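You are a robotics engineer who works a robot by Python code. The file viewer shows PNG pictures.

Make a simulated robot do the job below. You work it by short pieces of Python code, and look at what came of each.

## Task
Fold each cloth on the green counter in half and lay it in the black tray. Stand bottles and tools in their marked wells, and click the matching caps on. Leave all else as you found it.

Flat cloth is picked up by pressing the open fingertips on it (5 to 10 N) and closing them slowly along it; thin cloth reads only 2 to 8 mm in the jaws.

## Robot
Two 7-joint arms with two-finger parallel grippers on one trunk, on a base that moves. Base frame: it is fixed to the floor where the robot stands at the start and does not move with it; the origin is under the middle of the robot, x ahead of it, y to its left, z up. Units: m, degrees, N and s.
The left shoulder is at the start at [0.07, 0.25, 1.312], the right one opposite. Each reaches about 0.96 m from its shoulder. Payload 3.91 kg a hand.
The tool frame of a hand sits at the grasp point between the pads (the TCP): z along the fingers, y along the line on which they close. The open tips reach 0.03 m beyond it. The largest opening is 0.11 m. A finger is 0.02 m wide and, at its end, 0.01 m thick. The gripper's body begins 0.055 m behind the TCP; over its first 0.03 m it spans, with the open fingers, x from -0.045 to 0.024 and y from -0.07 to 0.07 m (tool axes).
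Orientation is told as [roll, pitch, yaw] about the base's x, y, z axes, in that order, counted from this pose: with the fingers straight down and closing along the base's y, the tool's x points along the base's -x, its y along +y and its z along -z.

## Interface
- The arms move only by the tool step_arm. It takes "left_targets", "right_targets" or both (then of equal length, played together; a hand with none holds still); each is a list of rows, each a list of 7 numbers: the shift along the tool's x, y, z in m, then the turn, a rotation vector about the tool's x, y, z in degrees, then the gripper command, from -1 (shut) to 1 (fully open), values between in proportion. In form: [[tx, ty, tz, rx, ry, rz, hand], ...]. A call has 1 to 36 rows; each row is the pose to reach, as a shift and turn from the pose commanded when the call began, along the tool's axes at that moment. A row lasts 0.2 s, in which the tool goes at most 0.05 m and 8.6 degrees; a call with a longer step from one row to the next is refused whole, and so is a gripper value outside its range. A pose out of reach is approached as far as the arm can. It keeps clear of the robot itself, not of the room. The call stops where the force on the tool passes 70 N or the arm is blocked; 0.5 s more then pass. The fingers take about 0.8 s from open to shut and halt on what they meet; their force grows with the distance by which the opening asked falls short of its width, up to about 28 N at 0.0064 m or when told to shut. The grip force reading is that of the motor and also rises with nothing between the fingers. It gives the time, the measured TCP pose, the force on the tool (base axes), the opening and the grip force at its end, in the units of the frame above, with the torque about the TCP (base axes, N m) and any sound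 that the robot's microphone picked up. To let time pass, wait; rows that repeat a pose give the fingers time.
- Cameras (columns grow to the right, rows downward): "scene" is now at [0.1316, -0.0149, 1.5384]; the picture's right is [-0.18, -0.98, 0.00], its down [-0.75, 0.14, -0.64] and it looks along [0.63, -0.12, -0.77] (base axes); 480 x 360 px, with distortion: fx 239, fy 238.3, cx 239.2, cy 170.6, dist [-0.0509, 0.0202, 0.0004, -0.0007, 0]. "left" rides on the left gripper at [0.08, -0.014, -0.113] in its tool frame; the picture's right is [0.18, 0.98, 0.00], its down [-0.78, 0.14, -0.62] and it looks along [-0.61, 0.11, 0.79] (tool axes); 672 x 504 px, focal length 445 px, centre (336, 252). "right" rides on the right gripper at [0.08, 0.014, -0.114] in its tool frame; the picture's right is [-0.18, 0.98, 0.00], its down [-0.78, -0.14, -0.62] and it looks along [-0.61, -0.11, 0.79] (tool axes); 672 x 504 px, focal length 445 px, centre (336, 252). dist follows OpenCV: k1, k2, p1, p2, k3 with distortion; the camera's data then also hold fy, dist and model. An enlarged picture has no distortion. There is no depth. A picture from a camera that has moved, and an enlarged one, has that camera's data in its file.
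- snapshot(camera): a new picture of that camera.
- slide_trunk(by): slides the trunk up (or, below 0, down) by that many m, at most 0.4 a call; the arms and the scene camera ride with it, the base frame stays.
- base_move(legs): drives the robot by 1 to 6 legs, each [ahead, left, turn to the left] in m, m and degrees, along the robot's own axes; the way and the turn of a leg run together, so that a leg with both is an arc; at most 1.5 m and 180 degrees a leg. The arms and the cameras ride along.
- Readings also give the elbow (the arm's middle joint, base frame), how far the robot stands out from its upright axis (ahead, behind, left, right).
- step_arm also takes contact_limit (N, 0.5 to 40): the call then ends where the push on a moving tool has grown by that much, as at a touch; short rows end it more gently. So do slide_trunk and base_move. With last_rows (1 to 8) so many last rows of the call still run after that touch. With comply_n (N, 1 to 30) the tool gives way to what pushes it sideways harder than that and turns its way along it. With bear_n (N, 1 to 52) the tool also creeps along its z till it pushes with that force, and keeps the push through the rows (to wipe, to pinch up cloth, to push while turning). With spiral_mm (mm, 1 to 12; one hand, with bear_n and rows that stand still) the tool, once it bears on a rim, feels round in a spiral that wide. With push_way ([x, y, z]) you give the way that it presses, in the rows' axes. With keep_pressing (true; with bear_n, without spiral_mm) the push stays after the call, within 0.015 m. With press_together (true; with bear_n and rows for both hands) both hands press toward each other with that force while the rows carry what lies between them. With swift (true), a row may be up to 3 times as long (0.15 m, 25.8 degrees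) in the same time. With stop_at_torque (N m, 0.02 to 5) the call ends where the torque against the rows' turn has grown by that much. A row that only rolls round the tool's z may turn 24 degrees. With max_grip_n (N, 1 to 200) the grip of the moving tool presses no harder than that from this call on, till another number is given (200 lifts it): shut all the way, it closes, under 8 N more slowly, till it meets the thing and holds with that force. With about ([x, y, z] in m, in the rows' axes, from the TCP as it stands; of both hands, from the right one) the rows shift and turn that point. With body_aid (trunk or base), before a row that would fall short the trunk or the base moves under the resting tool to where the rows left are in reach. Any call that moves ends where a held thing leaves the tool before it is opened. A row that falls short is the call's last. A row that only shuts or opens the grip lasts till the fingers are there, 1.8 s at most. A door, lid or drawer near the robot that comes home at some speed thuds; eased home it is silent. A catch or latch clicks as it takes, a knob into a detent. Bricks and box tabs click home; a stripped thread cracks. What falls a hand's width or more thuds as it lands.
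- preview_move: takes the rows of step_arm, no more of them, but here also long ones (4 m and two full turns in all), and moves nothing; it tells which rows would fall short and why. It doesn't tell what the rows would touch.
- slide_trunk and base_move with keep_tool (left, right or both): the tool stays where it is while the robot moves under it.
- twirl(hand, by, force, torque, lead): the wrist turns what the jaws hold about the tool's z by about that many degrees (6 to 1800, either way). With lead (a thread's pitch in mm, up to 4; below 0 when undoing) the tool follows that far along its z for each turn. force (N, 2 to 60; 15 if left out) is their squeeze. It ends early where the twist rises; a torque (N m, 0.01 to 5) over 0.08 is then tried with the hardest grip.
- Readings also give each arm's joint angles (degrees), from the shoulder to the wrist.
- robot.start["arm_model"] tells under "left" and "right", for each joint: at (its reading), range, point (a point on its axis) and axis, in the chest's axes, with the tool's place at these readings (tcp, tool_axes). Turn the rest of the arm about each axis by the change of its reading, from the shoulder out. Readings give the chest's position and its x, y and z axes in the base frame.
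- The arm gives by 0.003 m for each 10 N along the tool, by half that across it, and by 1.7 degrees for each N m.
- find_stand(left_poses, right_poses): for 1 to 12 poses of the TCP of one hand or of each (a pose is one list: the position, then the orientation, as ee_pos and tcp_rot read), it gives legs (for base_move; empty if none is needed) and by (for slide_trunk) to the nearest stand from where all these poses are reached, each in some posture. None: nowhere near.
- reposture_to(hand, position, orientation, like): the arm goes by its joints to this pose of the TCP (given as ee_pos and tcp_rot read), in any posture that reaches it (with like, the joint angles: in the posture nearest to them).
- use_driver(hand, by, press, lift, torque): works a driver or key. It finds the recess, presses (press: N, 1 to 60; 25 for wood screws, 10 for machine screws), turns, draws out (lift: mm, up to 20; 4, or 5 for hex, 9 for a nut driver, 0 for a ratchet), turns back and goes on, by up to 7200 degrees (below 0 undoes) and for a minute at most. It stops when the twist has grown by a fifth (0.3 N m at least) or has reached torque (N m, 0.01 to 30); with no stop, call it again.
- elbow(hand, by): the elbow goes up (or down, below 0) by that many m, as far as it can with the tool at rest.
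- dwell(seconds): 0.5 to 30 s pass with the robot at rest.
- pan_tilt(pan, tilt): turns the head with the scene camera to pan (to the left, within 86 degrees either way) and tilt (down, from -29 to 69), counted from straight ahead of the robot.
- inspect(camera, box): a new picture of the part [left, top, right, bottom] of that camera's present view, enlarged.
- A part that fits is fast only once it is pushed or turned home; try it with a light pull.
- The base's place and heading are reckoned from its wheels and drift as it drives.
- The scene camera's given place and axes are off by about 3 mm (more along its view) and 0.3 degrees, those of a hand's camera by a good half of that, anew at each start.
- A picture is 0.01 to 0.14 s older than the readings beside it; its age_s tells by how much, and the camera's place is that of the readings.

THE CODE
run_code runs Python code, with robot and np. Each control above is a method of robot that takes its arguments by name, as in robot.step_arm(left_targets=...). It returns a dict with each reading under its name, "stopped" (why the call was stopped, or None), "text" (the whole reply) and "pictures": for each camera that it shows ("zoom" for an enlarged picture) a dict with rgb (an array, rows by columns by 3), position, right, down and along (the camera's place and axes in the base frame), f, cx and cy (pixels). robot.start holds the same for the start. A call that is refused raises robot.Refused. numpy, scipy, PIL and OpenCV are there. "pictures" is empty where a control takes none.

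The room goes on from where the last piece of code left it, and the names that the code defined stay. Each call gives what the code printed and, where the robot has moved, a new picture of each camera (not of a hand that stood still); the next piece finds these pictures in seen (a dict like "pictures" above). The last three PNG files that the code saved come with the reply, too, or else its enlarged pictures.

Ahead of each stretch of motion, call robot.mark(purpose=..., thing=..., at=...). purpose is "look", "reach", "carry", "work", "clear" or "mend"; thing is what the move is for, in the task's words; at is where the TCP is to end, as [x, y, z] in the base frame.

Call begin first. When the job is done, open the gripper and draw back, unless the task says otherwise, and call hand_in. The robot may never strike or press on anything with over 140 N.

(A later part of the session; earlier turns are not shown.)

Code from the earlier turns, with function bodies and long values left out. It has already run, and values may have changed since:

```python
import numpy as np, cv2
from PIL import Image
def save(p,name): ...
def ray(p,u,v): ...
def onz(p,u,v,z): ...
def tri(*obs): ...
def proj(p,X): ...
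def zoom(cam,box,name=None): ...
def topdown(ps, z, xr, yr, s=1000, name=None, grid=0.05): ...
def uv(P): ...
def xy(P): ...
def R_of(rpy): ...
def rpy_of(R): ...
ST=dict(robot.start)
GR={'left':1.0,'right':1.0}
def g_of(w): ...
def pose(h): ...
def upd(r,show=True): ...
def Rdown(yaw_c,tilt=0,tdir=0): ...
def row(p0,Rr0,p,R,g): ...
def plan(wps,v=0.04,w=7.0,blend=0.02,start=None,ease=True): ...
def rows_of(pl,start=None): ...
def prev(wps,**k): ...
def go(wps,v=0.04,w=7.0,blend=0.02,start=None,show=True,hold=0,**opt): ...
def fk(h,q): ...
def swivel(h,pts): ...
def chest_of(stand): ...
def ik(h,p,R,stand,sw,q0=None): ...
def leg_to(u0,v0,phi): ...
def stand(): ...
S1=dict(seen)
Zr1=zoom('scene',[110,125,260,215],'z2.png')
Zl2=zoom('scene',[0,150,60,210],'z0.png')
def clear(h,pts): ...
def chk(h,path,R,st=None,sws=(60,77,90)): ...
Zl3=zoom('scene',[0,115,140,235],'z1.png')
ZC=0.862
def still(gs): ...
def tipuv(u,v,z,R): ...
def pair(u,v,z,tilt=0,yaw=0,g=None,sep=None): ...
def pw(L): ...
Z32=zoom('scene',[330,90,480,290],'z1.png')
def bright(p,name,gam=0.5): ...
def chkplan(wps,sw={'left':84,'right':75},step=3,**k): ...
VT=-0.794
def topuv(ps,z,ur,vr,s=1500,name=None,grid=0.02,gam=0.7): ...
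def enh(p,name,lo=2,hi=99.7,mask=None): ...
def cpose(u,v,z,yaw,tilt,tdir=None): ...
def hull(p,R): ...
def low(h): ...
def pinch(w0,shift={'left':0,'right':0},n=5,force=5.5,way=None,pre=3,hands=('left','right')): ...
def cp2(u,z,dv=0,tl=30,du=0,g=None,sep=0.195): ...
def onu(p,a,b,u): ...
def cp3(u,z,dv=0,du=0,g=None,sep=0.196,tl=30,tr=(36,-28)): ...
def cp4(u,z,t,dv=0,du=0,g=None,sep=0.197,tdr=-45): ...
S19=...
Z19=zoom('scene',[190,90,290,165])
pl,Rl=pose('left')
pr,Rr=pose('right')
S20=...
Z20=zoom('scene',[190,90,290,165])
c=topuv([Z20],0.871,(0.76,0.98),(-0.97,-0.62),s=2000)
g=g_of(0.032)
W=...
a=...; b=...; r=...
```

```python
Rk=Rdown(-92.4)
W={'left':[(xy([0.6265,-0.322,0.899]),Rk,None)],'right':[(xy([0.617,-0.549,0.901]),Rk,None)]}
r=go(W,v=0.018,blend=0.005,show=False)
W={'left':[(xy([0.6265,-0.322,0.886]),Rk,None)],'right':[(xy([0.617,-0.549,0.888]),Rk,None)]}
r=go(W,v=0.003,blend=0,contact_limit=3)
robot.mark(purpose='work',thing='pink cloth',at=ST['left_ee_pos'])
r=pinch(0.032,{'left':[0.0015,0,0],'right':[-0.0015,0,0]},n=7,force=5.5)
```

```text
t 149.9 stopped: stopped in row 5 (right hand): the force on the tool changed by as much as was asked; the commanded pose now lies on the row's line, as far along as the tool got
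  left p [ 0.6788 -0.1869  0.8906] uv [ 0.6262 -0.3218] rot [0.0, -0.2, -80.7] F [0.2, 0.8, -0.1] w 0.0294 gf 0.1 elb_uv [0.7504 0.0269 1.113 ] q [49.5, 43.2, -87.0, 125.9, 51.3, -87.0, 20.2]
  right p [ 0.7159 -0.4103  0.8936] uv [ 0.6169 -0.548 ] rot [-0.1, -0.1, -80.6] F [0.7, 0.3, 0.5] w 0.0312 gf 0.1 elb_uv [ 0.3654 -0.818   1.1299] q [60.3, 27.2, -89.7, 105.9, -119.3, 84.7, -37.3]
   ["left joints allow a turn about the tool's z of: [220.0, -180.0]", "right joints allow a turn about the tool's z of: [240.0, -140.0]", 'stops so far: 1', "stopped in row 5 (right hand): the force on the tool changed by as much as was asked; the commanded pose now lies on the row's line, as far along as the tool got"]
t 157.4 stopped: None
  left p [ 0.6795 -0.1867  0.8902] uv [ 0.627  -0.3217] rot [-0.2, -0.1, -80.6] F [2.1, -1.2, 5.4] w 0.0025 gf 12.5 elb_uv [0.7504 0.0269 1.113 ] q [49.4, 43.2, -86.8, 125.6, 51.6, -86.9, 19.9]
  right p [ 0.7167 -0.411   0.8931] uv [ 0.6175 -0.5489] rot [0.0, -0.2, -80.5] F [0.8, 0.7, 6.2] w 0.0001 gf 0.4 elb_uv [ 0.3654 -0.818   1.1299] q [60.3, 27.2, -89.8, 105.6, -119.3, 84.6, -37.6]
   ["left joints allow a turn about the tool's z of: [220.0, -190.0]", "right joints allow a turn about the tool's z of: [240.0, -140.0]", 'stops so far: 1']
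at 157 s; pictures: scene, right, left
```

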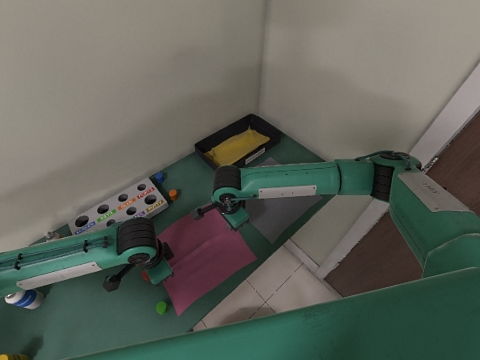

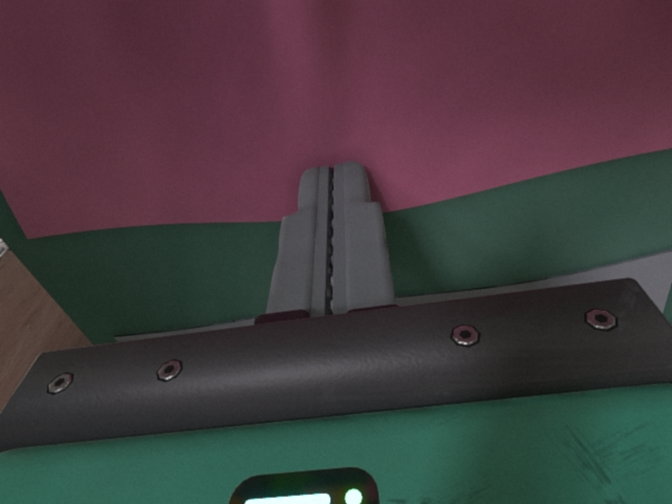

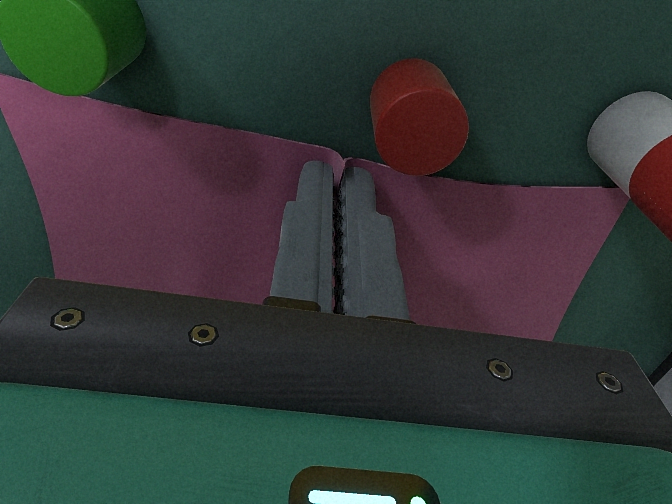

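```python
S22=dict(seen)
print('NR',uv(onz(S22['right'],27,238,ZC)),'edge',uv(onz(S22['right'],283,222,ZC)),uv(onz(S22['right'],385,211,ZC)),uv(onz(S22['right'],671,149,ZC)))
print('torque',ST['right_torque'],ST['left_torque'])
Z22=zoom('scene',[140,190,280,325]);topuv([Z22],ZC,(0.47,0.78),(-0.60,-0.26),s=2000,name='z0.png');
```

```text
NR [ 0.4907 -0.546   0.862 ] edge [ 0.5935 -0.561   0.862 ] [ 0.6333 -0.5647  0.862 ] [ 0.7349 -0.5611  0.862 ]
torque [0.02, 0.08, 0.0] [-0.1, -0.01, 0.02]
at 157 s; pictures: z0.png
```

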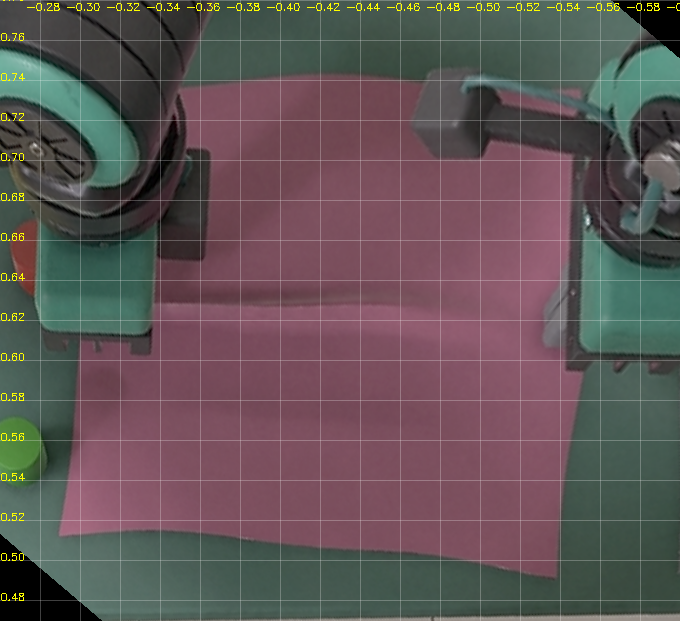

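```python
robot.mark(purpose='mend',thing='pink cloth: right pinch missed',at=list(xy([0.617,-0.548,0.893])))
g=g_of(0.042)
W={'right':[(xy([0.617,-0.548,0.899]),Rk,-1),(xy([0.617,-0.5475,0.899]),Rk,g),(xy([0.617,-0.547,0.8945]),Rk,g)]}
r=go(W,v=0.005,blend=0,show=False,hold=1)
r=pinch(0.042,{'right':[-0.001,0,0]},n=8,force=8,hands=('right',),pre=4)
```

```text
t 163.5 stopped: None
  left p [ 0.6794 -0.1866  0.8902] uv [ 0.6269 -0.3216] rot [-0.1, -0.3, -80.6] F [1.8, -1.5, 6.1] w 0.0025 gf 12.7 elb_uv [0.7496 0.0284 1.1132] q [49.3, 43.3, -86.8, 125.7, 51.4, -86.8, 19.9]
  right p [ 0.7151 -0.4108  0.893 ] uv [ 0.616  -0.5484] rot [-0.1, 0.1, -80.5] F [-1.5, 0.5, 6.6] w 0.0024 gf 28.1 elb_uv [ 0.3645 -0.8178  1.13  ] q [60.2, 27.4, -89.7, 105.8, -119.2, 84.5, -37.6]
   ["right joints allow a turn about the tool's z of: [240.0, -140.0]", 'stops so far: 1']
at 164 s; pictures: scene
```

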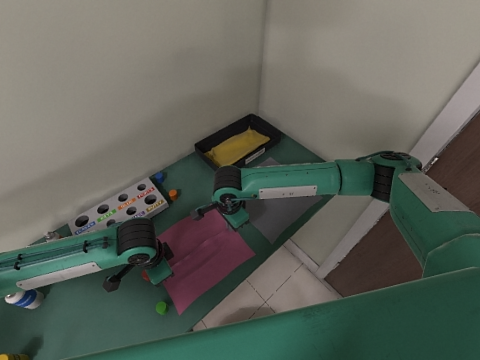

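```python
Z22=zoom('scene',[140,190,280,325]);topuv([Z22],ZC,(0.47,0.78),(-0.60,-0.26),s=2000,name='z1.png');
robot.mark(purpose='work',thing='pink cloth: fold by lifting its midline',at=list(xy([0.63,-0.34,1.06])))
W={'left':[(xy([0.627,-0.3225,0.96]),Rk,-1),(xy([0.632,-0.335,1.06]),Rdown(-91),-1)],'right':[(xy([0.617,-0.5485,0.96]),Rk,-1),(xy([0.628,-0.561,1.06]),Rdown(-91),-1)]}
r=go(W,v=0.018,blend=0.012)
Z23=zoom('scene',[120,150,280,300]);bright(Z23,'z0.png',0.75)
```

```text
t 166.6 stopped: None
  left p [ 0.6875 -0.1994  1.0569] uv [ 0.6322 -0.3358] rot [-0.3, 0.5, -79.0] F [0.8, -0.5, -0.3] w 0.0025 gf 12.4 elb_uv [ 0.7959 -0.0089  1.1929] q [67.1, 41.5, -77.8, 134.9, 75.8, -99.8, 29.4]
  right p [ 0.7299 -0.4221  1.0569] uv [ 0.6282 -0.5624] rot [0.1, 0.4, -79.5] F [0.7, 1.0, 0.0] w 0.0022 gf 28.2 elb_uv [ 0.3843 -0.8417  1.2069] q [72.7, 28.9, -79.9, 113.1, -103.4, 96.9, -36.4]
   ["left joints allow a turn about the tool's z of: [200.0, -140.0]", "right joints allow a turn about the tool's z of: [210.0, -130.0]", 'stops so far: 1']
at 167 s; pictures: scene, right, left, z1.png, z0.png
```

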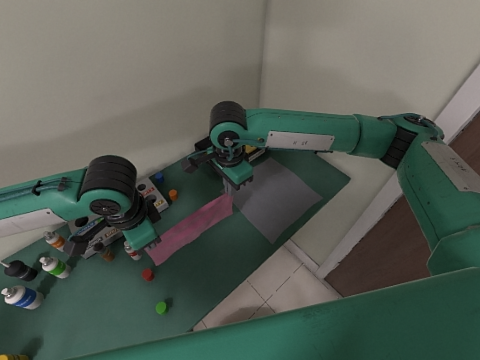

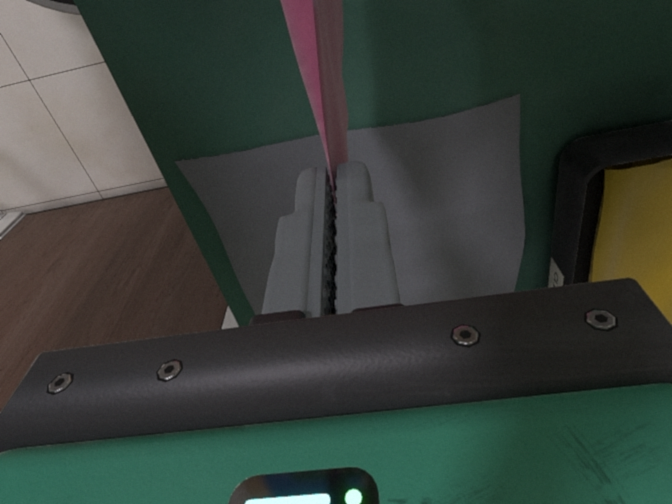

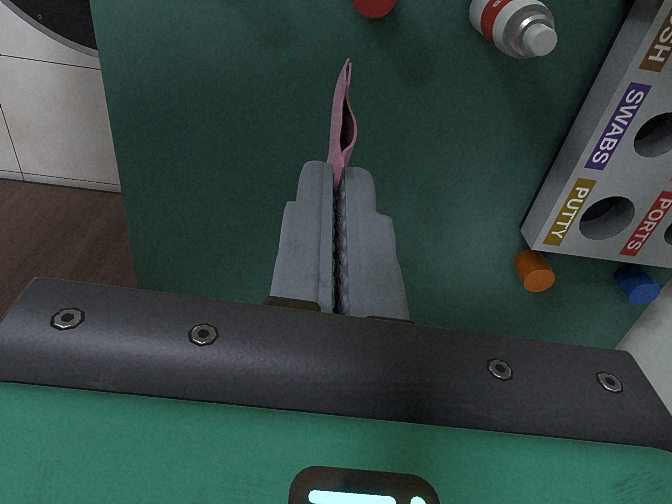

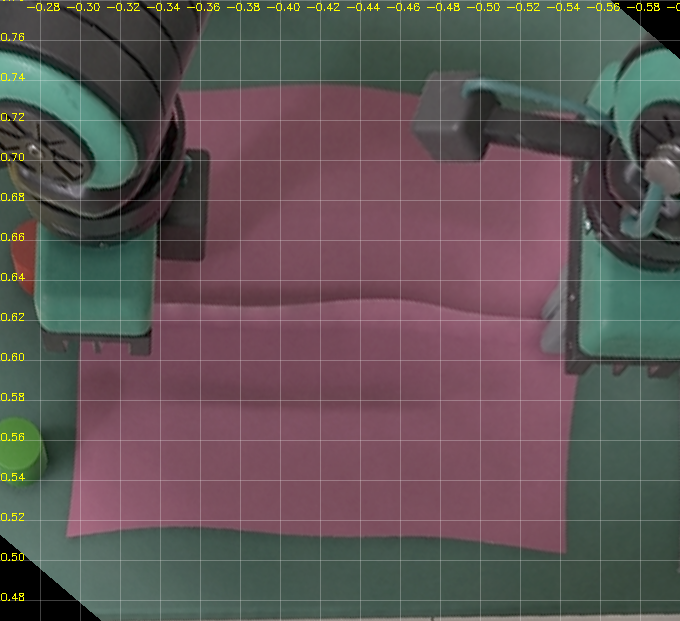

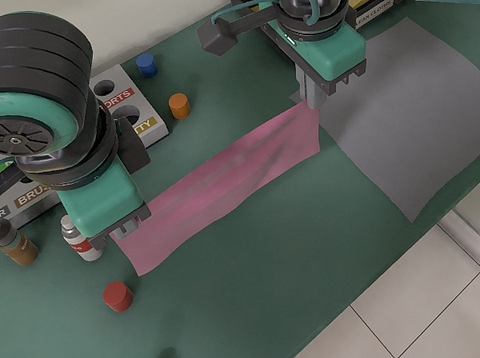

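```python
SEP=0.2262
robot.mark(purpose='carry',thing='pink cloth',at=list(pair(0.814,VT,0.884,12)[0][0]))
W=pw([pair(0.74,-0.58,1.045,16),pair(0.875,-0.775,1.04,36),pair(0.925,VT,1.03,42),pair(0.932,VT,1.003,42)])
chkplan(W,v=0.03,blend=0.02);r=prev(W,v=0.03,blend=0.02)
if 'every row is in reach' in r['text']:
    r=go(W,v=[0.03,0.03,0.02,0.012],blend=0.02,hold=1)
    Z24=zoom('scene',[185,85,305,175]);bright(Z24,'z0.png',0.7)
```

```text
left max err 0 lamp 0.1 wall 
right max err 0 lamp 0.653 wall [0.071, 0.058, 0.048, 0.046, 0.051, 0.01, 0.003, 0.003]
19 rows: every row is in reach
t 173.0 stopped: None
  left p [ 1.0317 -0.4803  1.0282] uv [ 0.9117 -0.6811] rot [42.2, 0.1, -78.3] F [-0.1, 0.1, -0.2] w 0.0025 gf 12.5 elb_uv [ 0.7383 -0.3146  1.237 ] q [79.7, -3.4, -95.0, 52.7, 41.2, -80.5, 4.1]
  right p [ 1.0782 -0.7012  1.0263] uv [ 0.912  -0.9069] rot [41.7, -0.4, -78.2] F [1.7, 0.1, 1.0] w 0.0024 gf 28.3 elb_uv [ 0.424  -0.8068  1.196 ] q [71.3, 21.1, -66.6, 41.9, -103.2, 46.7, -106.6]
   ["left joints allow a turn about the tool's z of: [180.0, -200.0]", "right joints allow a turn about the tool's z of: [290.0, -60.0]", 'stops so far: 1']
at 173 s; pictures: scene, right, left, z0.png
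```

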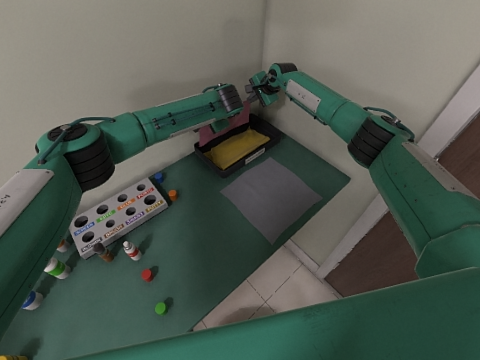

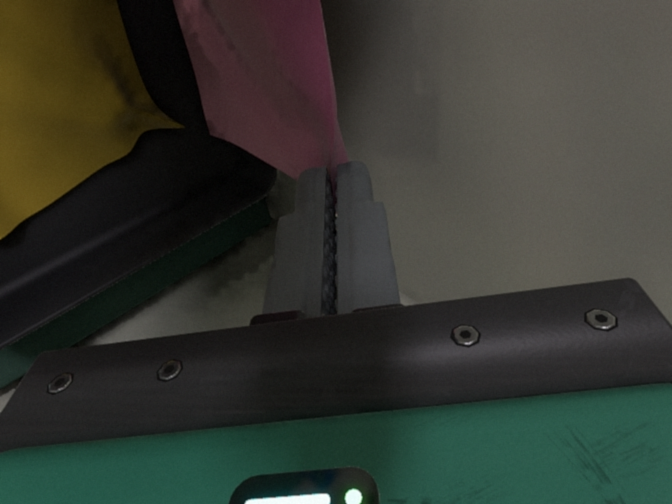

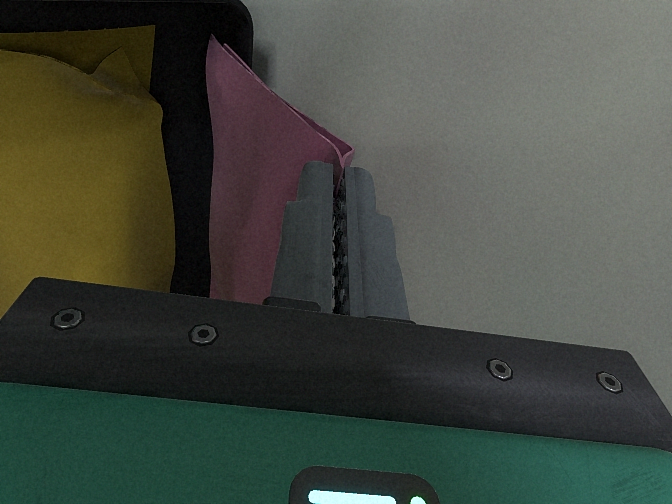

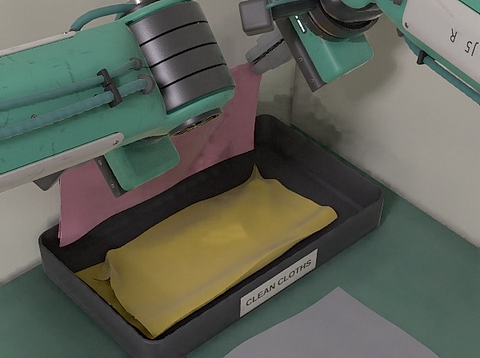

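```python
S24=dict(seen)
a=tri((Z24,60,246),(S24['left'],211,34));print(uv(a[0]),a[1]);a=tri((Z24,254,151),(S24['right'],209,134));print(uv(a[0]),a[1])
W=pw([pair(0.926,VT,0.986,42),pair(0.905,VT,0.966,41),pair(0.856,VT,0.908,32),pair(0.836,VT,0.892,24),pair(0.813,VT,0.885,12)])
r=go(W,v=0.011,w=4,blend=0.005)
```

```text
[ 0.9527 -0.6621  0.8824] [0.0019, 0.0019]
[ 0.9471 -0.9176  0.8712] [0.0034, 0.0034]
t 177.2 stopped: None
  left p [ 0.9274 -0.5022  0.9133] uv [ 0.8051 -0.6812] rot [12.2, -0.2, -78.1] F [0.0, 0.5, -0.1] w 0.0025 gf 11.6 elb_uv [ 0.7127 -0.3153  1.167 ] q [68.5, -5.2, -85.4, 49.6, 56.9, -79.9, -2.5]
  right p [ 0.9752 -0.7219  0.9145] uv [ 0.807  -0.9061] rot [12.3, 0.2, -78.2] F [1.0, 0.0, 0.1] w 0.0022 gf 27.9 elb_uv [ 0.4122 -0.8096  1.18  ] q [68.8, 22.5, -75.6, 41.2, -104.6, 67.0, -102.6]
   ["left joints allow a turn about the tool's z of: [170.0, -190.0]", "right joints allow a turn about the tool's z of: [280.0, -60.0]", 'stops so far: 1']
at 177 s; pictures: scene, right, left
```

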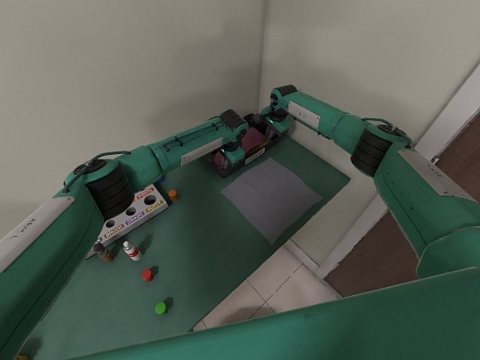

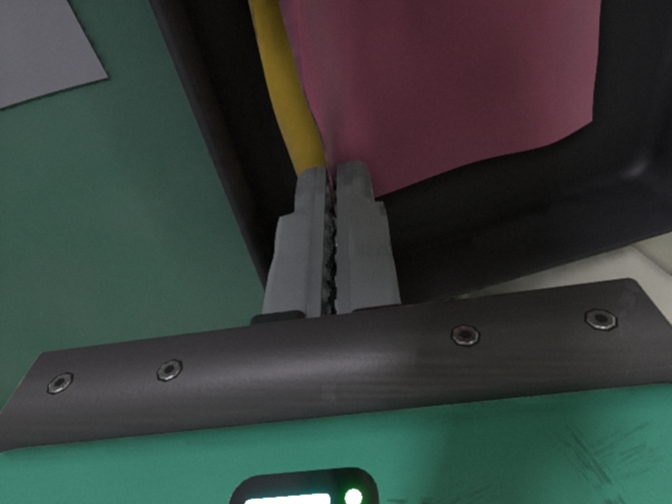

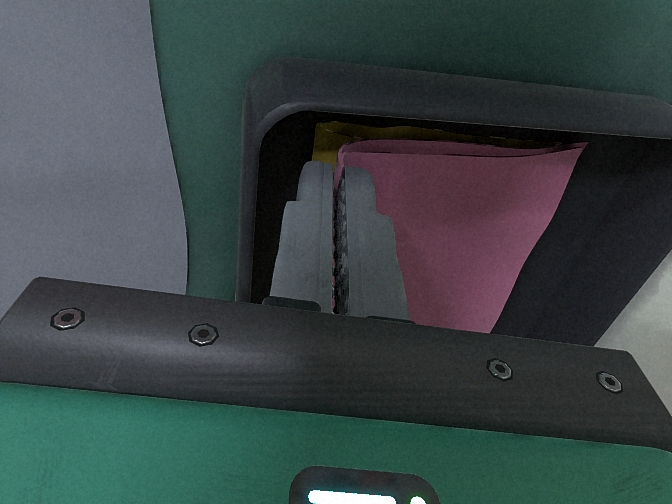

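```python
g=g_of(0.014);g2=g_of(0.04)
W=pw([pair(0.809,VT,0.925,10,g=g),pair(0.76,VT+0.015,0.95,5,g=g_of(0.025)),pair(0.65,-0.742,0.93,0,g=g2,sep=0.222),pair(0.627,-0.735,0.90,0,g=g2,sep=0.222)])
chkplan(W,sw={'left':84,'right':78},v=0.025,blend=0.012,step=2)
print(swivel('right',fk('right',ST['right_joint angles'])[2]))
print('door frame',uv(onz(Z32,155,323,0)),uv(onz(Z32,168,334,0)),uv(onz(Z32,192,357,0)),uv(onz(Z32,102,270,0)))
```

```text
left max err 0 lamp 0.248 wall 
right max err 0 lamp 0.746 wall [0.003, 0.005, 0.016, 0.032, 0.036, 0.031, 0.031, 0.031]
77.68357988554314
door frame [ 0.3815 -1.0048  0.    ] [ 0.3288 -1.0097  0.    ] [ 0.2308 -1.0113  0.    ] [ 0.6377 -1.0069  0.    ]
at 177 s; pictures: none, as the robot has not moved
```

```python
robot.mark(purpose='clear',thing='pink cloth',at=list(pair(0.76,VT+0.015,0.95,5)[0][0]))
pl,Rl=pose('left');pr,Rr=pose('right')
up=np.array([0,0,0.002])
r=go({'left':[(pl+up,Rl,g)],'right':[(pr+up,Rr,g)]},v=0.001,blend=0,show=False,hold=1)
robot.mark(purpose='reach',thing='grey cloth',at=list(xy([0.6255,-0.624,0.892])))
r=go(W,v=[0.015,0.025,0.025,0.025],blend=0.012)
S25=dict(left=robot.snapshot(camera='left')['pictures']['left'],right=robot.snapshot(camera='right')['pictures']['right'])
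Z25=zoom('scene',[190,105,290,180]);bright(Z25,'z1.png',0.65)
a=topuv([S25['left']],ZC,(0.47,0.78),(-0.90,-0.56),s=2000);b=topuv([S25['right']],ZC,(0.47,0.78),(-0.90,-0.56),s=2000)
Image.fromarray(np.hstack([a,b])).save('z0.png')
```

```text
t 182.3 stopped: None
  left p [ 0.7413 -0.4818  0.9305] uv [ 0.6271 -0.6232] rot [0.1, -0.2, -78.2] F [0.1, 0.4, -0.4] w 0.039 gf 0.0 elb_uv [ 0.7265 -0.263   1.1271] q [62.4, 2.3, -84.2, 83.1, 61.7, -90.6, 18.9]
  right p [ 0.7867 -0.6995  0.9296] uv [ 0.627  -0.8456] rot [0.1, -0.3, -78.2] F [1.0, -0.1, 0.1] w 0.0394 gf 0.0 elb_uv [ 0.2629 -0.8884  1.191 ] q [64.9, 46.7, -80.4, 87.1, -107.2, 80.1, -79.3]
   ["left joints allow a turn about the tool's z of: [190.0, -180.0]", "right joints allow a turn about the tool's z of: [260.0, -90.0]", 'stops so far: 1']
at 182 s; pictures: scene, right, left, z1.png, z0.png
```

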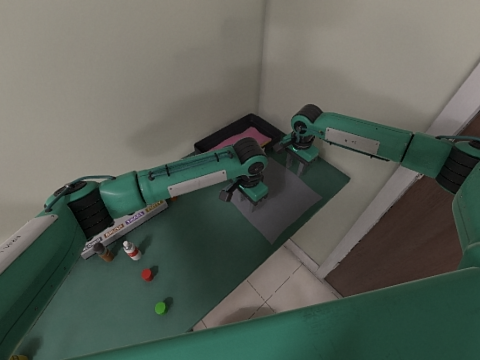

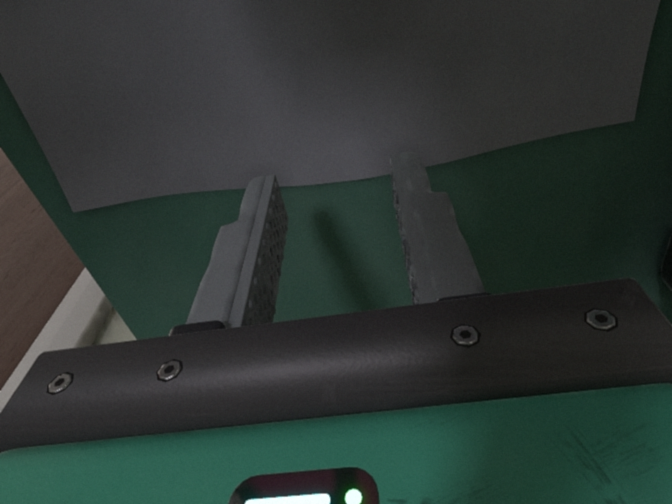

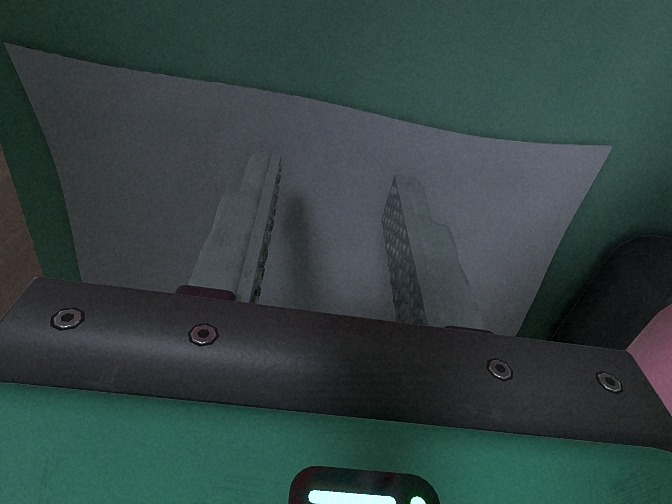

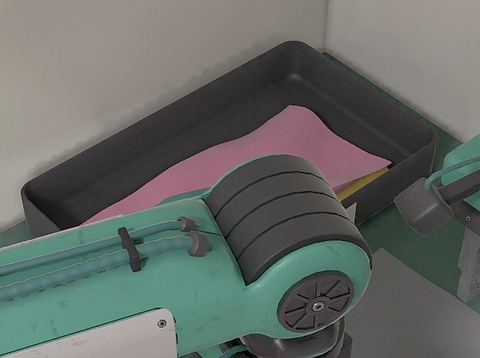

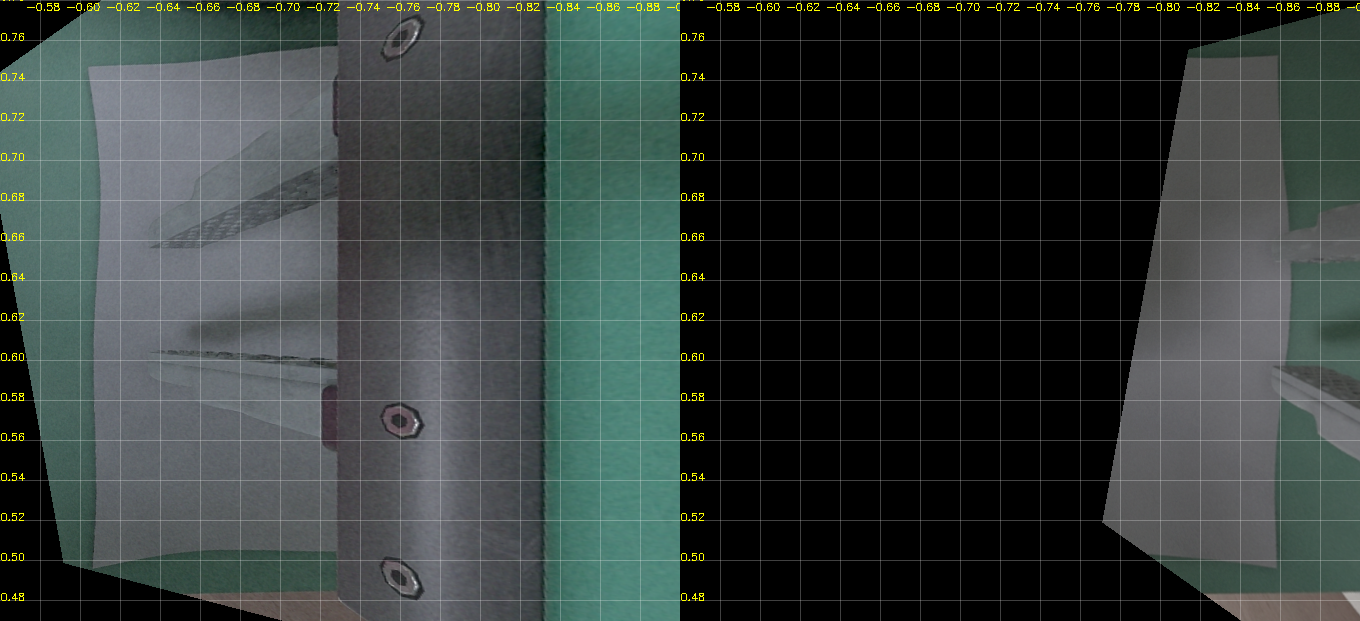

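```python
Rk=Rdown(-89.5)
W={'left':[(xy([0.6245,-0.622,0.899]),Rk,None)],'right':[(xy([0.627,-0.848,0.901]),Rk,None)]}
r=go(W,v=0.018,blend=0.005,show=False)
W={'left':[(xy([0.6245,-0.622,0.886]),Rk,None)],'right':[(xy([0.627,-0.848,0.888]),Rk,None)]}
r=go(W,v=0.003,blend=0,contact_limit=3,show=False);print(r['stopped'],ST['left_ee_pos'],ST['right_ee_pos'])
robot.mark(purpose='work',thing='grey cloth',at=ST['left_ee_pos'])
r=pinch(0.040,{'left':[0.001,0,0],'right':[-0.001,0,0]},n=8,force=7.5,pre=4)
```

```text
stopped in row 5 (right hand): the force on the tool changed by as much as was asked; the commanded pose now lies on the row's line, as far along as the tool got [0.7394, -0.4811, 0.8909] [0.7876, -0.7017, 0.8938]
t 189.1 stopped: stopped in row 11 (right hand): the held thing left the tool; the commanded pose is now the measured one
  left p [ 0.7406 -0.4816  0.8904] uv [ 0.6265 -0.6229] rot [-0.1, 0.0, -77.8] F [-0.1, 0.4, 0.7] w 0.0053 gf 0.0 elb_uv [ 0.7185 -0.2624  1.112 ] q [60.2, 1.7, -86.5, 79.6, 60.1, -86.9, 17.8]
  right p [ 0.7872 -0.7022  0.8938] uv [ 0.627  -0.8483] rot [-0.2, 0.0, -77.6] F [-0.1, -0.3, 1.4] w 0.0056 gf 0.0 elb_uv [ 0.2673 -0.8822  1.1761] q [62.5, 45.3, -81.2, 83.4, -108.1, 77.0, -81.6]
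   ["left joints allow a turn about the tool's z of: [190.0, -180.0]", "right joints allow a turn about the tool's z of: [260.0, -90.0]", 'stops so far: 1', 'stopped in row 11 (right hand): the held thing left the tool; the commanded pose is now the measured one']
at 189 s; pictures: scene, right, left
```

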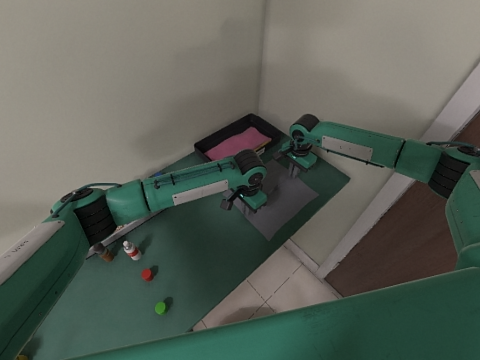

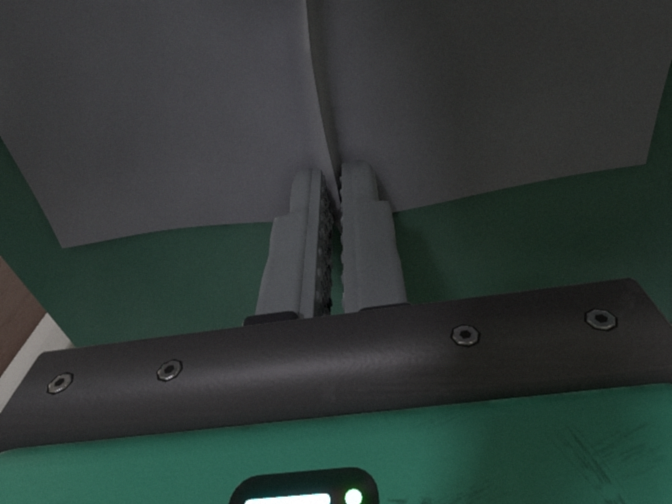

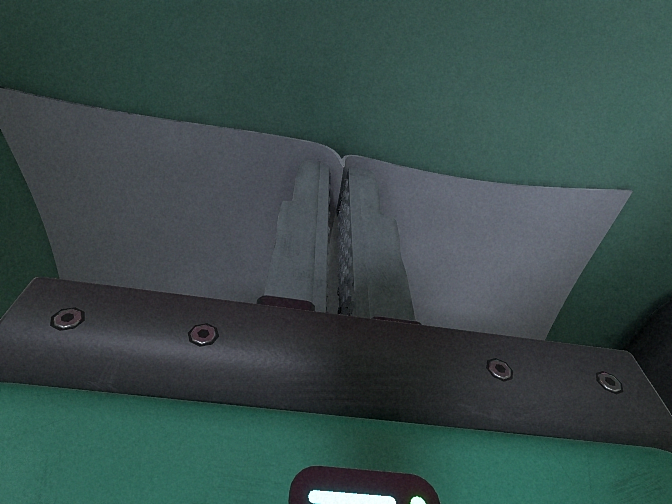

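```python
r=upd(robot.step_arm(left_targets=still([-1,-1]),right_targets=still([-1,-1])));GR['left']=GR['right']=-1
if min(ST['left_width'],ST['right_width'])>0.0012 and min(ST['left_finger_force'],ST['right_finger_force'])>6:
    robot.mark(purpose='work',thing='grey cloth: fold by lifting its midline',at=list(pair(0.68,-0.735,1.04,6)[0][0]))
    SEP=0.2256
    W=pw([pair(0.627,-0.7355,0.94,0,0.2),pair(0.64,-0.735,0.99,0),pair(0.69,-0.735,1.04,4)])
    chkplan(W,sw={'left':84,'right':84},v=0.018,blend=0.012,step=2)
    r=go(W,v=0.018,blend=0.012)
    Z26=zoom('scene',[200,110,330,240]);bright(Z26,'z0.png',0.7)
```

```text
t 189.8 stopped: None
  left p [ 0.74   -0.4813  0.8903] uv [ 0.6259 -0.6225] rot [0.0, 0.0, -77.8] F [0.8, -0.6, 1.7] w 0.0022 gf 28.1 elb_uv [ 0.7186 -0.2617  1.1119] q [60.1, 1.8, -86.5, 79.7, 60.0, -86.8, 17.9]
  right p [ 0.7872 -0.7022  0.8937] uv [ 0.627  -0.8483] rot [-0.2, 0.1, -77.6] F [-0.7, -0.2, 2.9] w 0.0022 gf 28.2 elb_uv [ 0.2673 -0.8822  1.1761] q [62.5, 45.2, -81.2, 83.3, -108.1, 77.0, -81.6]
   ["left joints allow a turn about the tool's z of: [190.0, -180.0]", "right joints allow a turn about the tool's z of: [260.0, -90.0]", 'stops so far: 1']
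left max err 0 lamp 0.246 wall 
right max err 0 lamp 0.746 wall [0.03, 0.025, 0.019, 0.015, 0.013, 0.014, 0.017, 0.018, 0.018]
t 193.8 stopped: None
  left p [ 0.8007 -0.4684  1.0687] uv [ 0.688  -0.6222] rot [3.6, -0.1, -78.3] F [-0.3, -0.6, -0.8] w 0.0022 gf 28.0 elb_uv [ 0.7615 -0.2623  1.2031] q [73.8, 4.7, -76.9, 85.4, 68.9, -100.7, 16.4]
  right p [ 0.8468 -0.6897  1.0691] uv [ 0.6879 -0.8483] rot [4.0, -0.2, -78.1] F [0.5, 0.4, 0.0] w 0.0022 gf 28.2 elb_uv [ 0.3036 -0.8889  1.241 ] q [75.8, 42.8, -75.2, 84.4, -102.0, 89.9, -80.0]
   ["left joints allow a turn about the tool's z of: [190.0, -160.0]", "right joints allow a turn about the tool's z of: [260.0, -90.0]", 'stops so far: 1']
at 195 s; pictures: scene, right, left, z0.png
```

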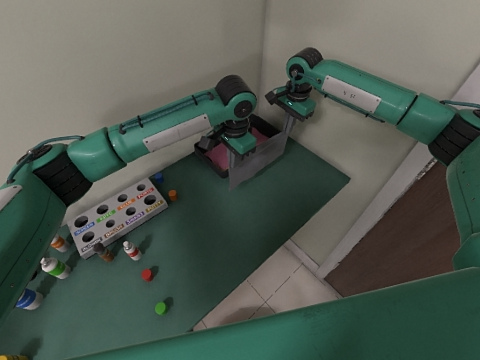

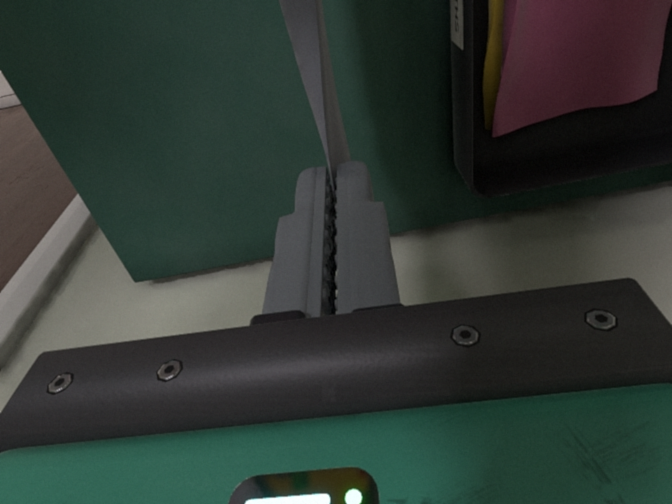

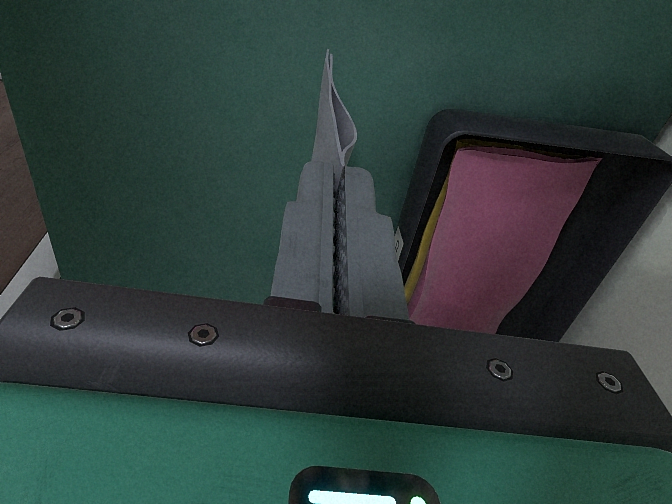

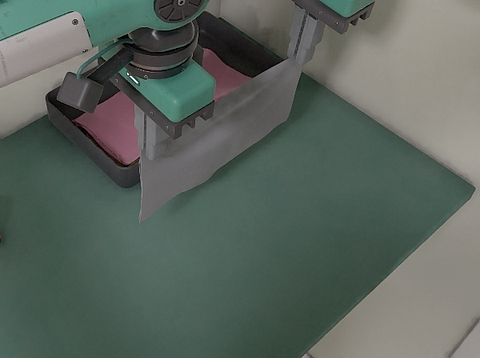

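```python
S26=dict(seen)
a=topuv([S26['left']],0.878,(0.76,0.98),(-0.97,-0.62),s=2000);b=topuv([S26['right']],0.878,(0.76,0.98),(-0.97,-0.62),s=2000)
Image.fromarray(np.vstack([a,b])).save('z0.png')
robot.mark(purpose='carry',thing='grey cloth',at=list(pair(0.813,VT,0.89,12)[0][0]))
W=pw([pair(0.80,-0.78,1.045,24),pair(0.91,VT,1.03,42),pair(0.928,VT,1.003,42)])
r=go(W,v=[0.025,0.02,0.012],blend=0.015,hold=1,show=False);print(r['stopped'])
if not r['stopped']:
    W=pw([pair(0.923,VT,0.988,42),pair(0.903,VT,0.968,41),pair(0.856,VT,0.913,32),pair(0.836,VT,0.897,24),pair(0.812,VT,0.890,12)])
    r=go(W,v=0.011,w=4,blend=0.005)
```

```text
None
t 203.2 stopped: None
  left p [ 0.9277 -0.5018  0.9199] uv [ 0.8055 -0.6809] rot [11.9, 0.0, -77.9] F [-0.2, 0.4, -0.1] w 0.0022 gf 28.9 elb_uv [ 0.714  -0.3147  1.1689] q [68.7, -5.2, -84.8, 49.9, 56.9, -80.9, -2.5]
  right p [ 0.9739 -0.7223  0.9201] uv [ 0.8056 -0.9062] rot [11.8, 0.1, -78.5] F [1.0, 0.0, 0.2] w 0.0022 gf 27.9 elb_uv [ 0.4109 -0.8113  1.1811] q [69.0, 22.8, -75.0, 42.0, -105.4, 68.2, -101.9]
   ["left joints allow a turn about the tool's z of: [170.0, -190.0]", "right joints allow a turn about the tool's z of: [280.0, -70.0]", 'stops so far: 1']
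at 203 s; pictures: scene, right, left, z0.png
```

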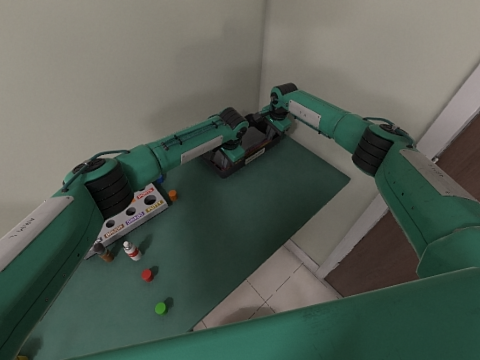

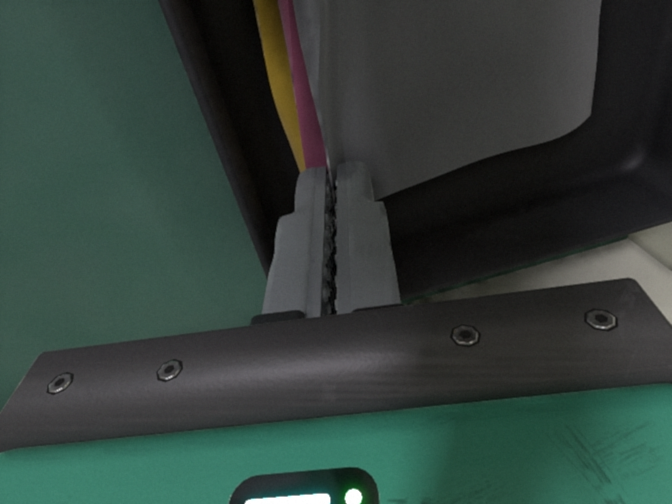

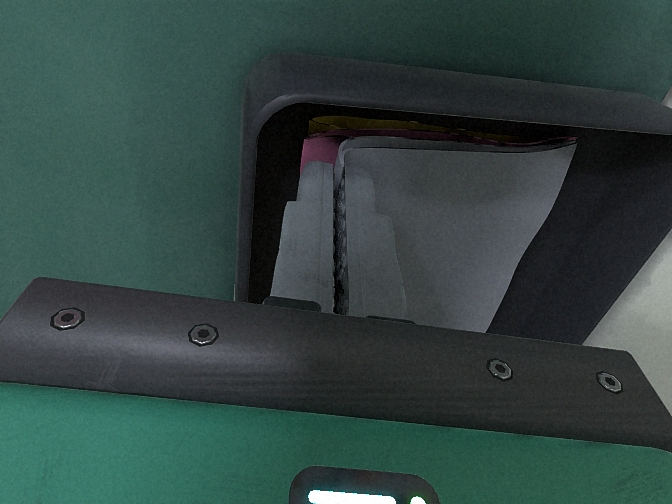

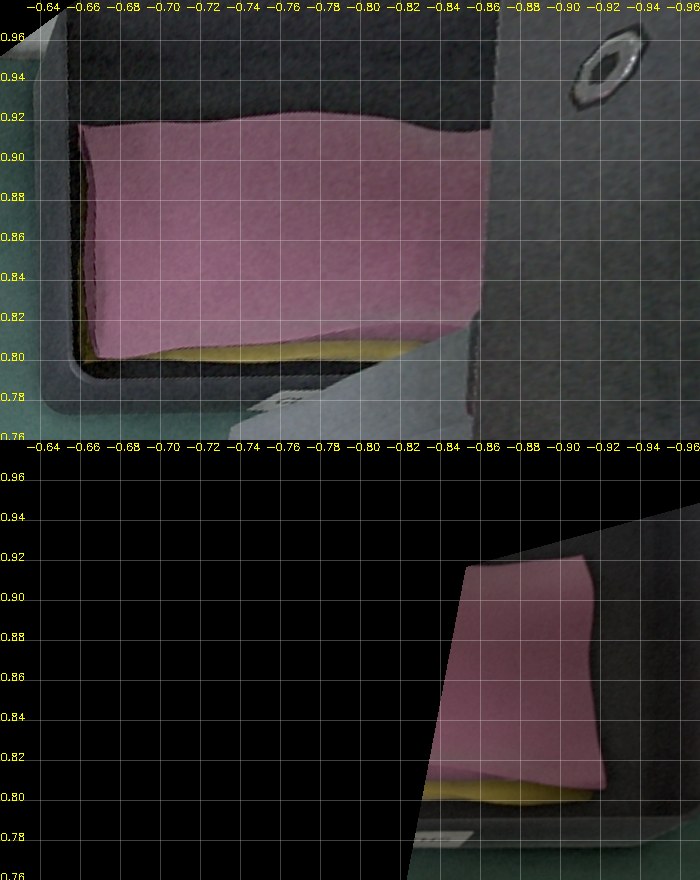

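```python
Z27=zoom('scene',[0,220,100,320]);bright(Z27,'z0.png',0.8)
Z28=zoom('scene',[60,200,180,320]);bright(Z28,'z1.png',0.8)
bright(Zr1,'z2.png',0.8)
L=S1['left']
for n,o in dict(screen_top=((Zr1,32,199),(Z27,84,258)),keys_top=((Zr1,117,165),(L,348,247)),glue_top=((Zr1,135,113),),blower_top=((Zr1,37,139),(L,441,318)),ports_top=((Zr1,305,195),(L,57,98)),brush_top=((Zr1,238,183),(L,188,168))).items():
    if len(o)>1 and n!='screen_top':
        a=tri(*o);print(n,uv(a[0]),a[1])
```

```text
keys_top [ 0.8043 -0.1092  0.9595] [0.0025, 0.0025]
blower_top [0.9473 0.0003 0.884 ] [0.0005, 0.0005]
ports_top [ 0.7184 -0.2842  0.9494] [0.0019, 0.0019]
brush_top [ 0.7663 -0.2211  0.934 ] [0.0011, 0.0011]
at 203 s; pictures: z0.png, z1.png, z2.png
```

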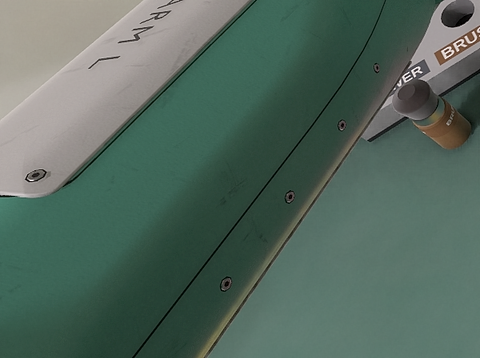

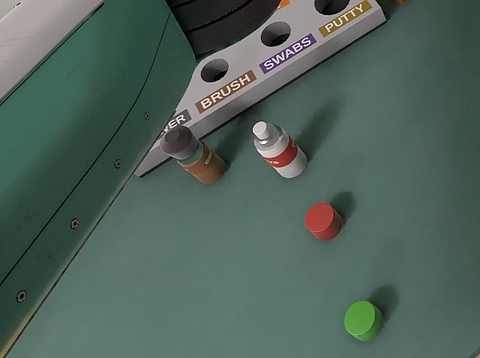

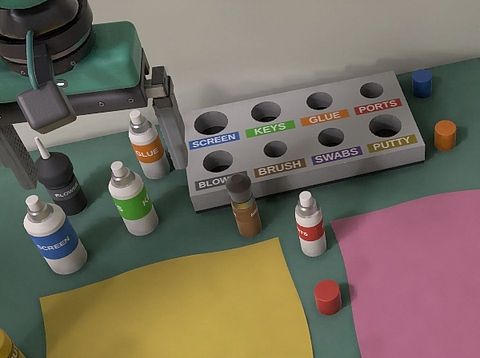

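```python
def onv(p,a,b,v):
    o,d=ray(p,a,b);o=uv(o);d=uv(d);return o+d*(v-o[1])/d[1]
for v in(0.2,0.225,0.25): print(v,'joint',onv(Zl3,85,42,v),'rod',onv(Zl3,0,60,v),'dome',onv(Zl3,0,160,v),'dome1',onv(Zl2,60,175,v))
B=(0.17,-0.18,15,1.311)
def rf(st,p):
    c,Rc=chest_of(st);return np.r_[c[:2],0]+Rc@np.array([p[0]-0.005,p[1],p[2]])
def rR(st,yaw,tilt): return Rdown(st[2]+yaw,tilt,st[2]+yaw)
def gp(u,v,z,yaw=0,tilt=20,back=0.0):
    """TCP pose with the fingertip centre at u,v,z"""
    R=Rdown(yaw,tilt,yaw);return xy([u,v,z])-(0.03-back)*R[:,2],R
for nm,a in dict(screen=(0.778,-0.025,0.915,10),keys=(0.805,-0.11,0.915,10),glue=(0.91,-0.12,0.91,0),blower=(0.87,-0.04,0.915,0),putty=(0.656,0.03,0.9,20),swabs=(0.544,0.035,0.9,30),ports=(0.72,-0.287,0.91,0),w1=(0.92,-0.19,0.99,0),w4=(0.92,-0.40,0.92,0),green=(0.55,-0.275,0.87,0),red=(0.643,-0.287,0.87,0),blue=(0.92,-0.47,0.87,0)).items():
    p,R=gp(*a);q,e,s,pts=ik('right',p,R,B,75,[70,20,-80,90,-110,80,-90]);print(nm,'e=%.0f'%(e*1000),q.round(0),uv(pts[3]).round(2),clear('right',pts),hull(p,R))
```

```text
0.2 joint [0.9132 0.2    1.0741] rod [0.8113 0.2    1.1353] dome [0.7257 0.2    1.0971] dome1 [0.7237 0.2    1.0979]
0.225 joint [0.9509 0.225  1.05  ] rod [0.8437 0.225  1.1145] dome [0.7537 0.225  1.0742] dome1 [0.7513 0.225  1.0734]
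0.25 joint [0.9886 0.25   1.026 ] rod [0.8761 0.25   1.0936] dome [0.7817 0.25   1.0514] dome1 [0.7788 0.25   1.0488]
screen e=0 [  64.   17.  -85.   90. -134.   83. -101.] [ 0.67 -0.41  1.15] (0.125, 0.504) umax 0.804 vmin -0.107 zmin 0.987 | cam zmin 0.997 umax 0.686
keys e=0 [  62.   28.  -81.   96. -134.   82. -107.] [ 0.66 -0.49  1.14] (0.21, 0.425) umax 0.831 vmin -0.192 zmin 0.987 | cam zmin 0.997 umax 0.713
glue e=0 [  64.   23.  -78.   75. -131.   78. -111.] [ 0.67 -0.45  1.15] (0.207, 0.461) umax 0.929 vmin -0.192 zmin 0.982 | cam zmin 0.992 umax 0.811
blower e=0 [  66.   14.  -82.   74. -132.   80. -104.] [ 0.67 -0.39  1.16] (0.127, 0.507) umax 0.889 vmin -0.112 zmin 0.987 | cam zmin 0.997 umax 0.771
putty e=0 [  63.   10.  -92.   98. -137.   85.  -94.] [ 0.66 -0.36  1.13] (0.091, 0.507) umax 0.693 vmin -0.062 zmin 0.972 | cam zmin 0.982 umax 0.575
swabs e=0 [  63.    6.  -99.  108. -139.   88.  -89.] [ 0.65 -0.33  1.13] (0.144, 0.507) umax 0.591 vmin -0.065 zmin 0.972 | cam zmin 0.982 umax 0.476
ports e=0 [  43.   52.  -68.  122. -141.   86. -100.] [ 0.56 -0.65  1.13] (0.374, 0.262) umax 0.739 vmin -0.359 zmin 0.982 | cam zmin 0.992 umax 0.621
w1 e=0 [  68.   33.  -74.   85. -127.   84. -115.] [ 0.67 -0.51  1.19] (0.277, 0.395) umax 0.939 vmin -0.262 zmin 1.062 | cam zmin 1.072 umax 0.821
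w4 e=0 [  48.   53.  -57.   90. -128.   74. -132.] [ 0.57 -0.65  1.15] (0.487, 0.26) umax 0.939 vmin -0.472 zmin 0.992 | cam zmin 1.002 umax 0.821
green e=0 [  42.   49.  -92.  137. -159.   93.  -75.] [ 0.56 -0.64  1.11] (0.39, 0.275) umax 0.569 vmin -0.347 zmin 0.942 | cam zmin 0.952 umax 0.451
red e=0 [  37.   52.  -74.  128. -151.   87.  -91.] [ 0.54 -0.66  1.11] (0.38, 0.255) umax 0.662 vmin -0.359 zmin 0.942 | cam zmin 0.952 umax 0.544
blue e=0 [  37.   55.  -48.   85. -129.   67. -141.] [ 0.54 -0.67  1.13] (0.557, 0.24) umax 0.939 vmin -0.542 zmin 0.942 | cam zmin 0.952 umax 0.821
at 203 s; pictures: none, as the robot has not moved
```

```python
robot.mark(purpose='clear',thing='grey cloth',at=list(pair(0.805,VT,1.06,10)[0][0]))
g=g_of(0.014)
pl,Rl=pose('left');pr,Rr=pose('right')
r=go({'left':[(pl+up,Rl,g)],'right':[(pr+up,Rr,g)]},v=0.001,blend=0,show=False,hold=1)
r=go(pw([pair(0.805,VT,0.94,12,g=g)]),v=0.015,blend=0.008,show=False)
r=upd(robot.slide_trunk(by=0.12));print(stand())
S29=dict(left=robot.snapshot(camera='left')['pictures']['left'],right=robot.snapshot(camera='right')['pictures']['right'])
a=topuv([S29['left']],0.884,(0.76,0.98),(-0.97,-0.62),s=2000);b=topuv([S29['right']],0.884,(0.76,0.98),(-0.97,-0.62),s=2000)
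Image.fromarray(np.vstack([a,b])).save('z0.png')
st=stand()
W={'left':[(rf(st,[0.62,0.03,1.27]),rR(st,-45,18),g_of(0.03)),(rf(st,[0.42,0.21,1.36]),rR(st,-20,20),g_of(0.05))],
   'right':[(rf(st,[0.70,-0.20,1.10]),rR(st,-40,16),g_of(0.035)),(rf(st,[0.57,-0.113,1.09]),rR(st,-12,20),g_of(0.056))]}
def chk3(wps,h,sws,**k):
    o=plan(wps,**k)[h]
    for sw in sws:
        q=ST[h+'_joint angles'];out=[]
        for p,R,g in o[::3]+[o[-1]]:
            q,e,s,pts=ik(h,p,R,stand(),sw,q);out.append((tuple(uv(pts[3]).round(2).tolist()),clear(h,pts)))
        print(h,sw,out)
chk3(W,'left',(65,84),v=0.04,blend=0.03);chk3(W,'right',(82,),v=0.04,blend=0.03);r=prev(W,v=0.04,blend=0.03)
```

```text
t 208.0 stopped: None
  left p [ 0.9211 -0.5033  1.0888] uv [ 0.7987 -0.681 ] rot [11.5, 0.0, -78.4] F [-0.3, 0.4, -0.6] w 0.0135 gf 0.1 elb_uv [ 0.7296 -0.3078  1.3121] q [72.5, -3.2, -84.2, 56.2, 59.9, -85.3, -0.4]
  right p [ 0.968  -0.7248  1.0882] uv [ 0.7993 -0.9074] rot [12.1, 0.1, -78.4] F [1.3, -0.1, 0.0] w 0.0139 gf 0.1 elb_uv [ 0.3931 -0.8321  1.3191] q [71.4, 26.9, -74.2, 50.1, -105.6, 72.4, -98.1]
   ['stops so far: 1']
(np.float64(0.2356), np.float64(-0.2672), np.float64(-29.9), 1.4299)
left 65 [((0.72, -0.31, 1.28), (0.293, 0.232)), ((0.77, -0.24, 1.29), (0.272, 0.307)), ((0.8, -0.15, 1.32), (0.239, 0.409)), ((0.81, -0.07, 1.33), (0.173, 0.514)), ((0.8, 0.01, 1.34), (0.111, 0.618)), ((0.79, 0.05, 1.36), (0.091, 0.665)), ((0.79, 0.05, 1.36), (0.091, 0.665))]
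left 84 [((0.74, -0.31, 1.33), (0.295, 0.232)), ((0.79, -0.23, 1.37), (0.28, 0.307)), ((0.82, -0.14, 1.41), (0.255, 0.409)), ((0.82, -0.04, 1.43), (0.206, 0.514)), ((0.8, 0.05, 1.45), (0.17, 0.618)), ((0.77, 0.1, 1.46), (0.168, 0.665)), ((0.77, 0.1, 1.46), (0.168, 0.665))]
right 82 [((0.4, -0.83, 1.33), (0.765, 0.005)), ((0.38, -0.84, 1.33), (0.765, 0.065)), ((0.37, -0.85, 1.32), (0.765, 0.062)), ((0.36, -0.85, 1.31), (0.765, 0.056)), ((0.35, -0.85, 1.31), (0.718, 0.056)), ((0.35, -0.85, 1.3), (0.694, 0.057)), ((0.35, -0.85, 1.3), (0.694, 0.057))]
16 rows: every row is in reach
at 208 s; pictures: scene, right, left, z0.png
```

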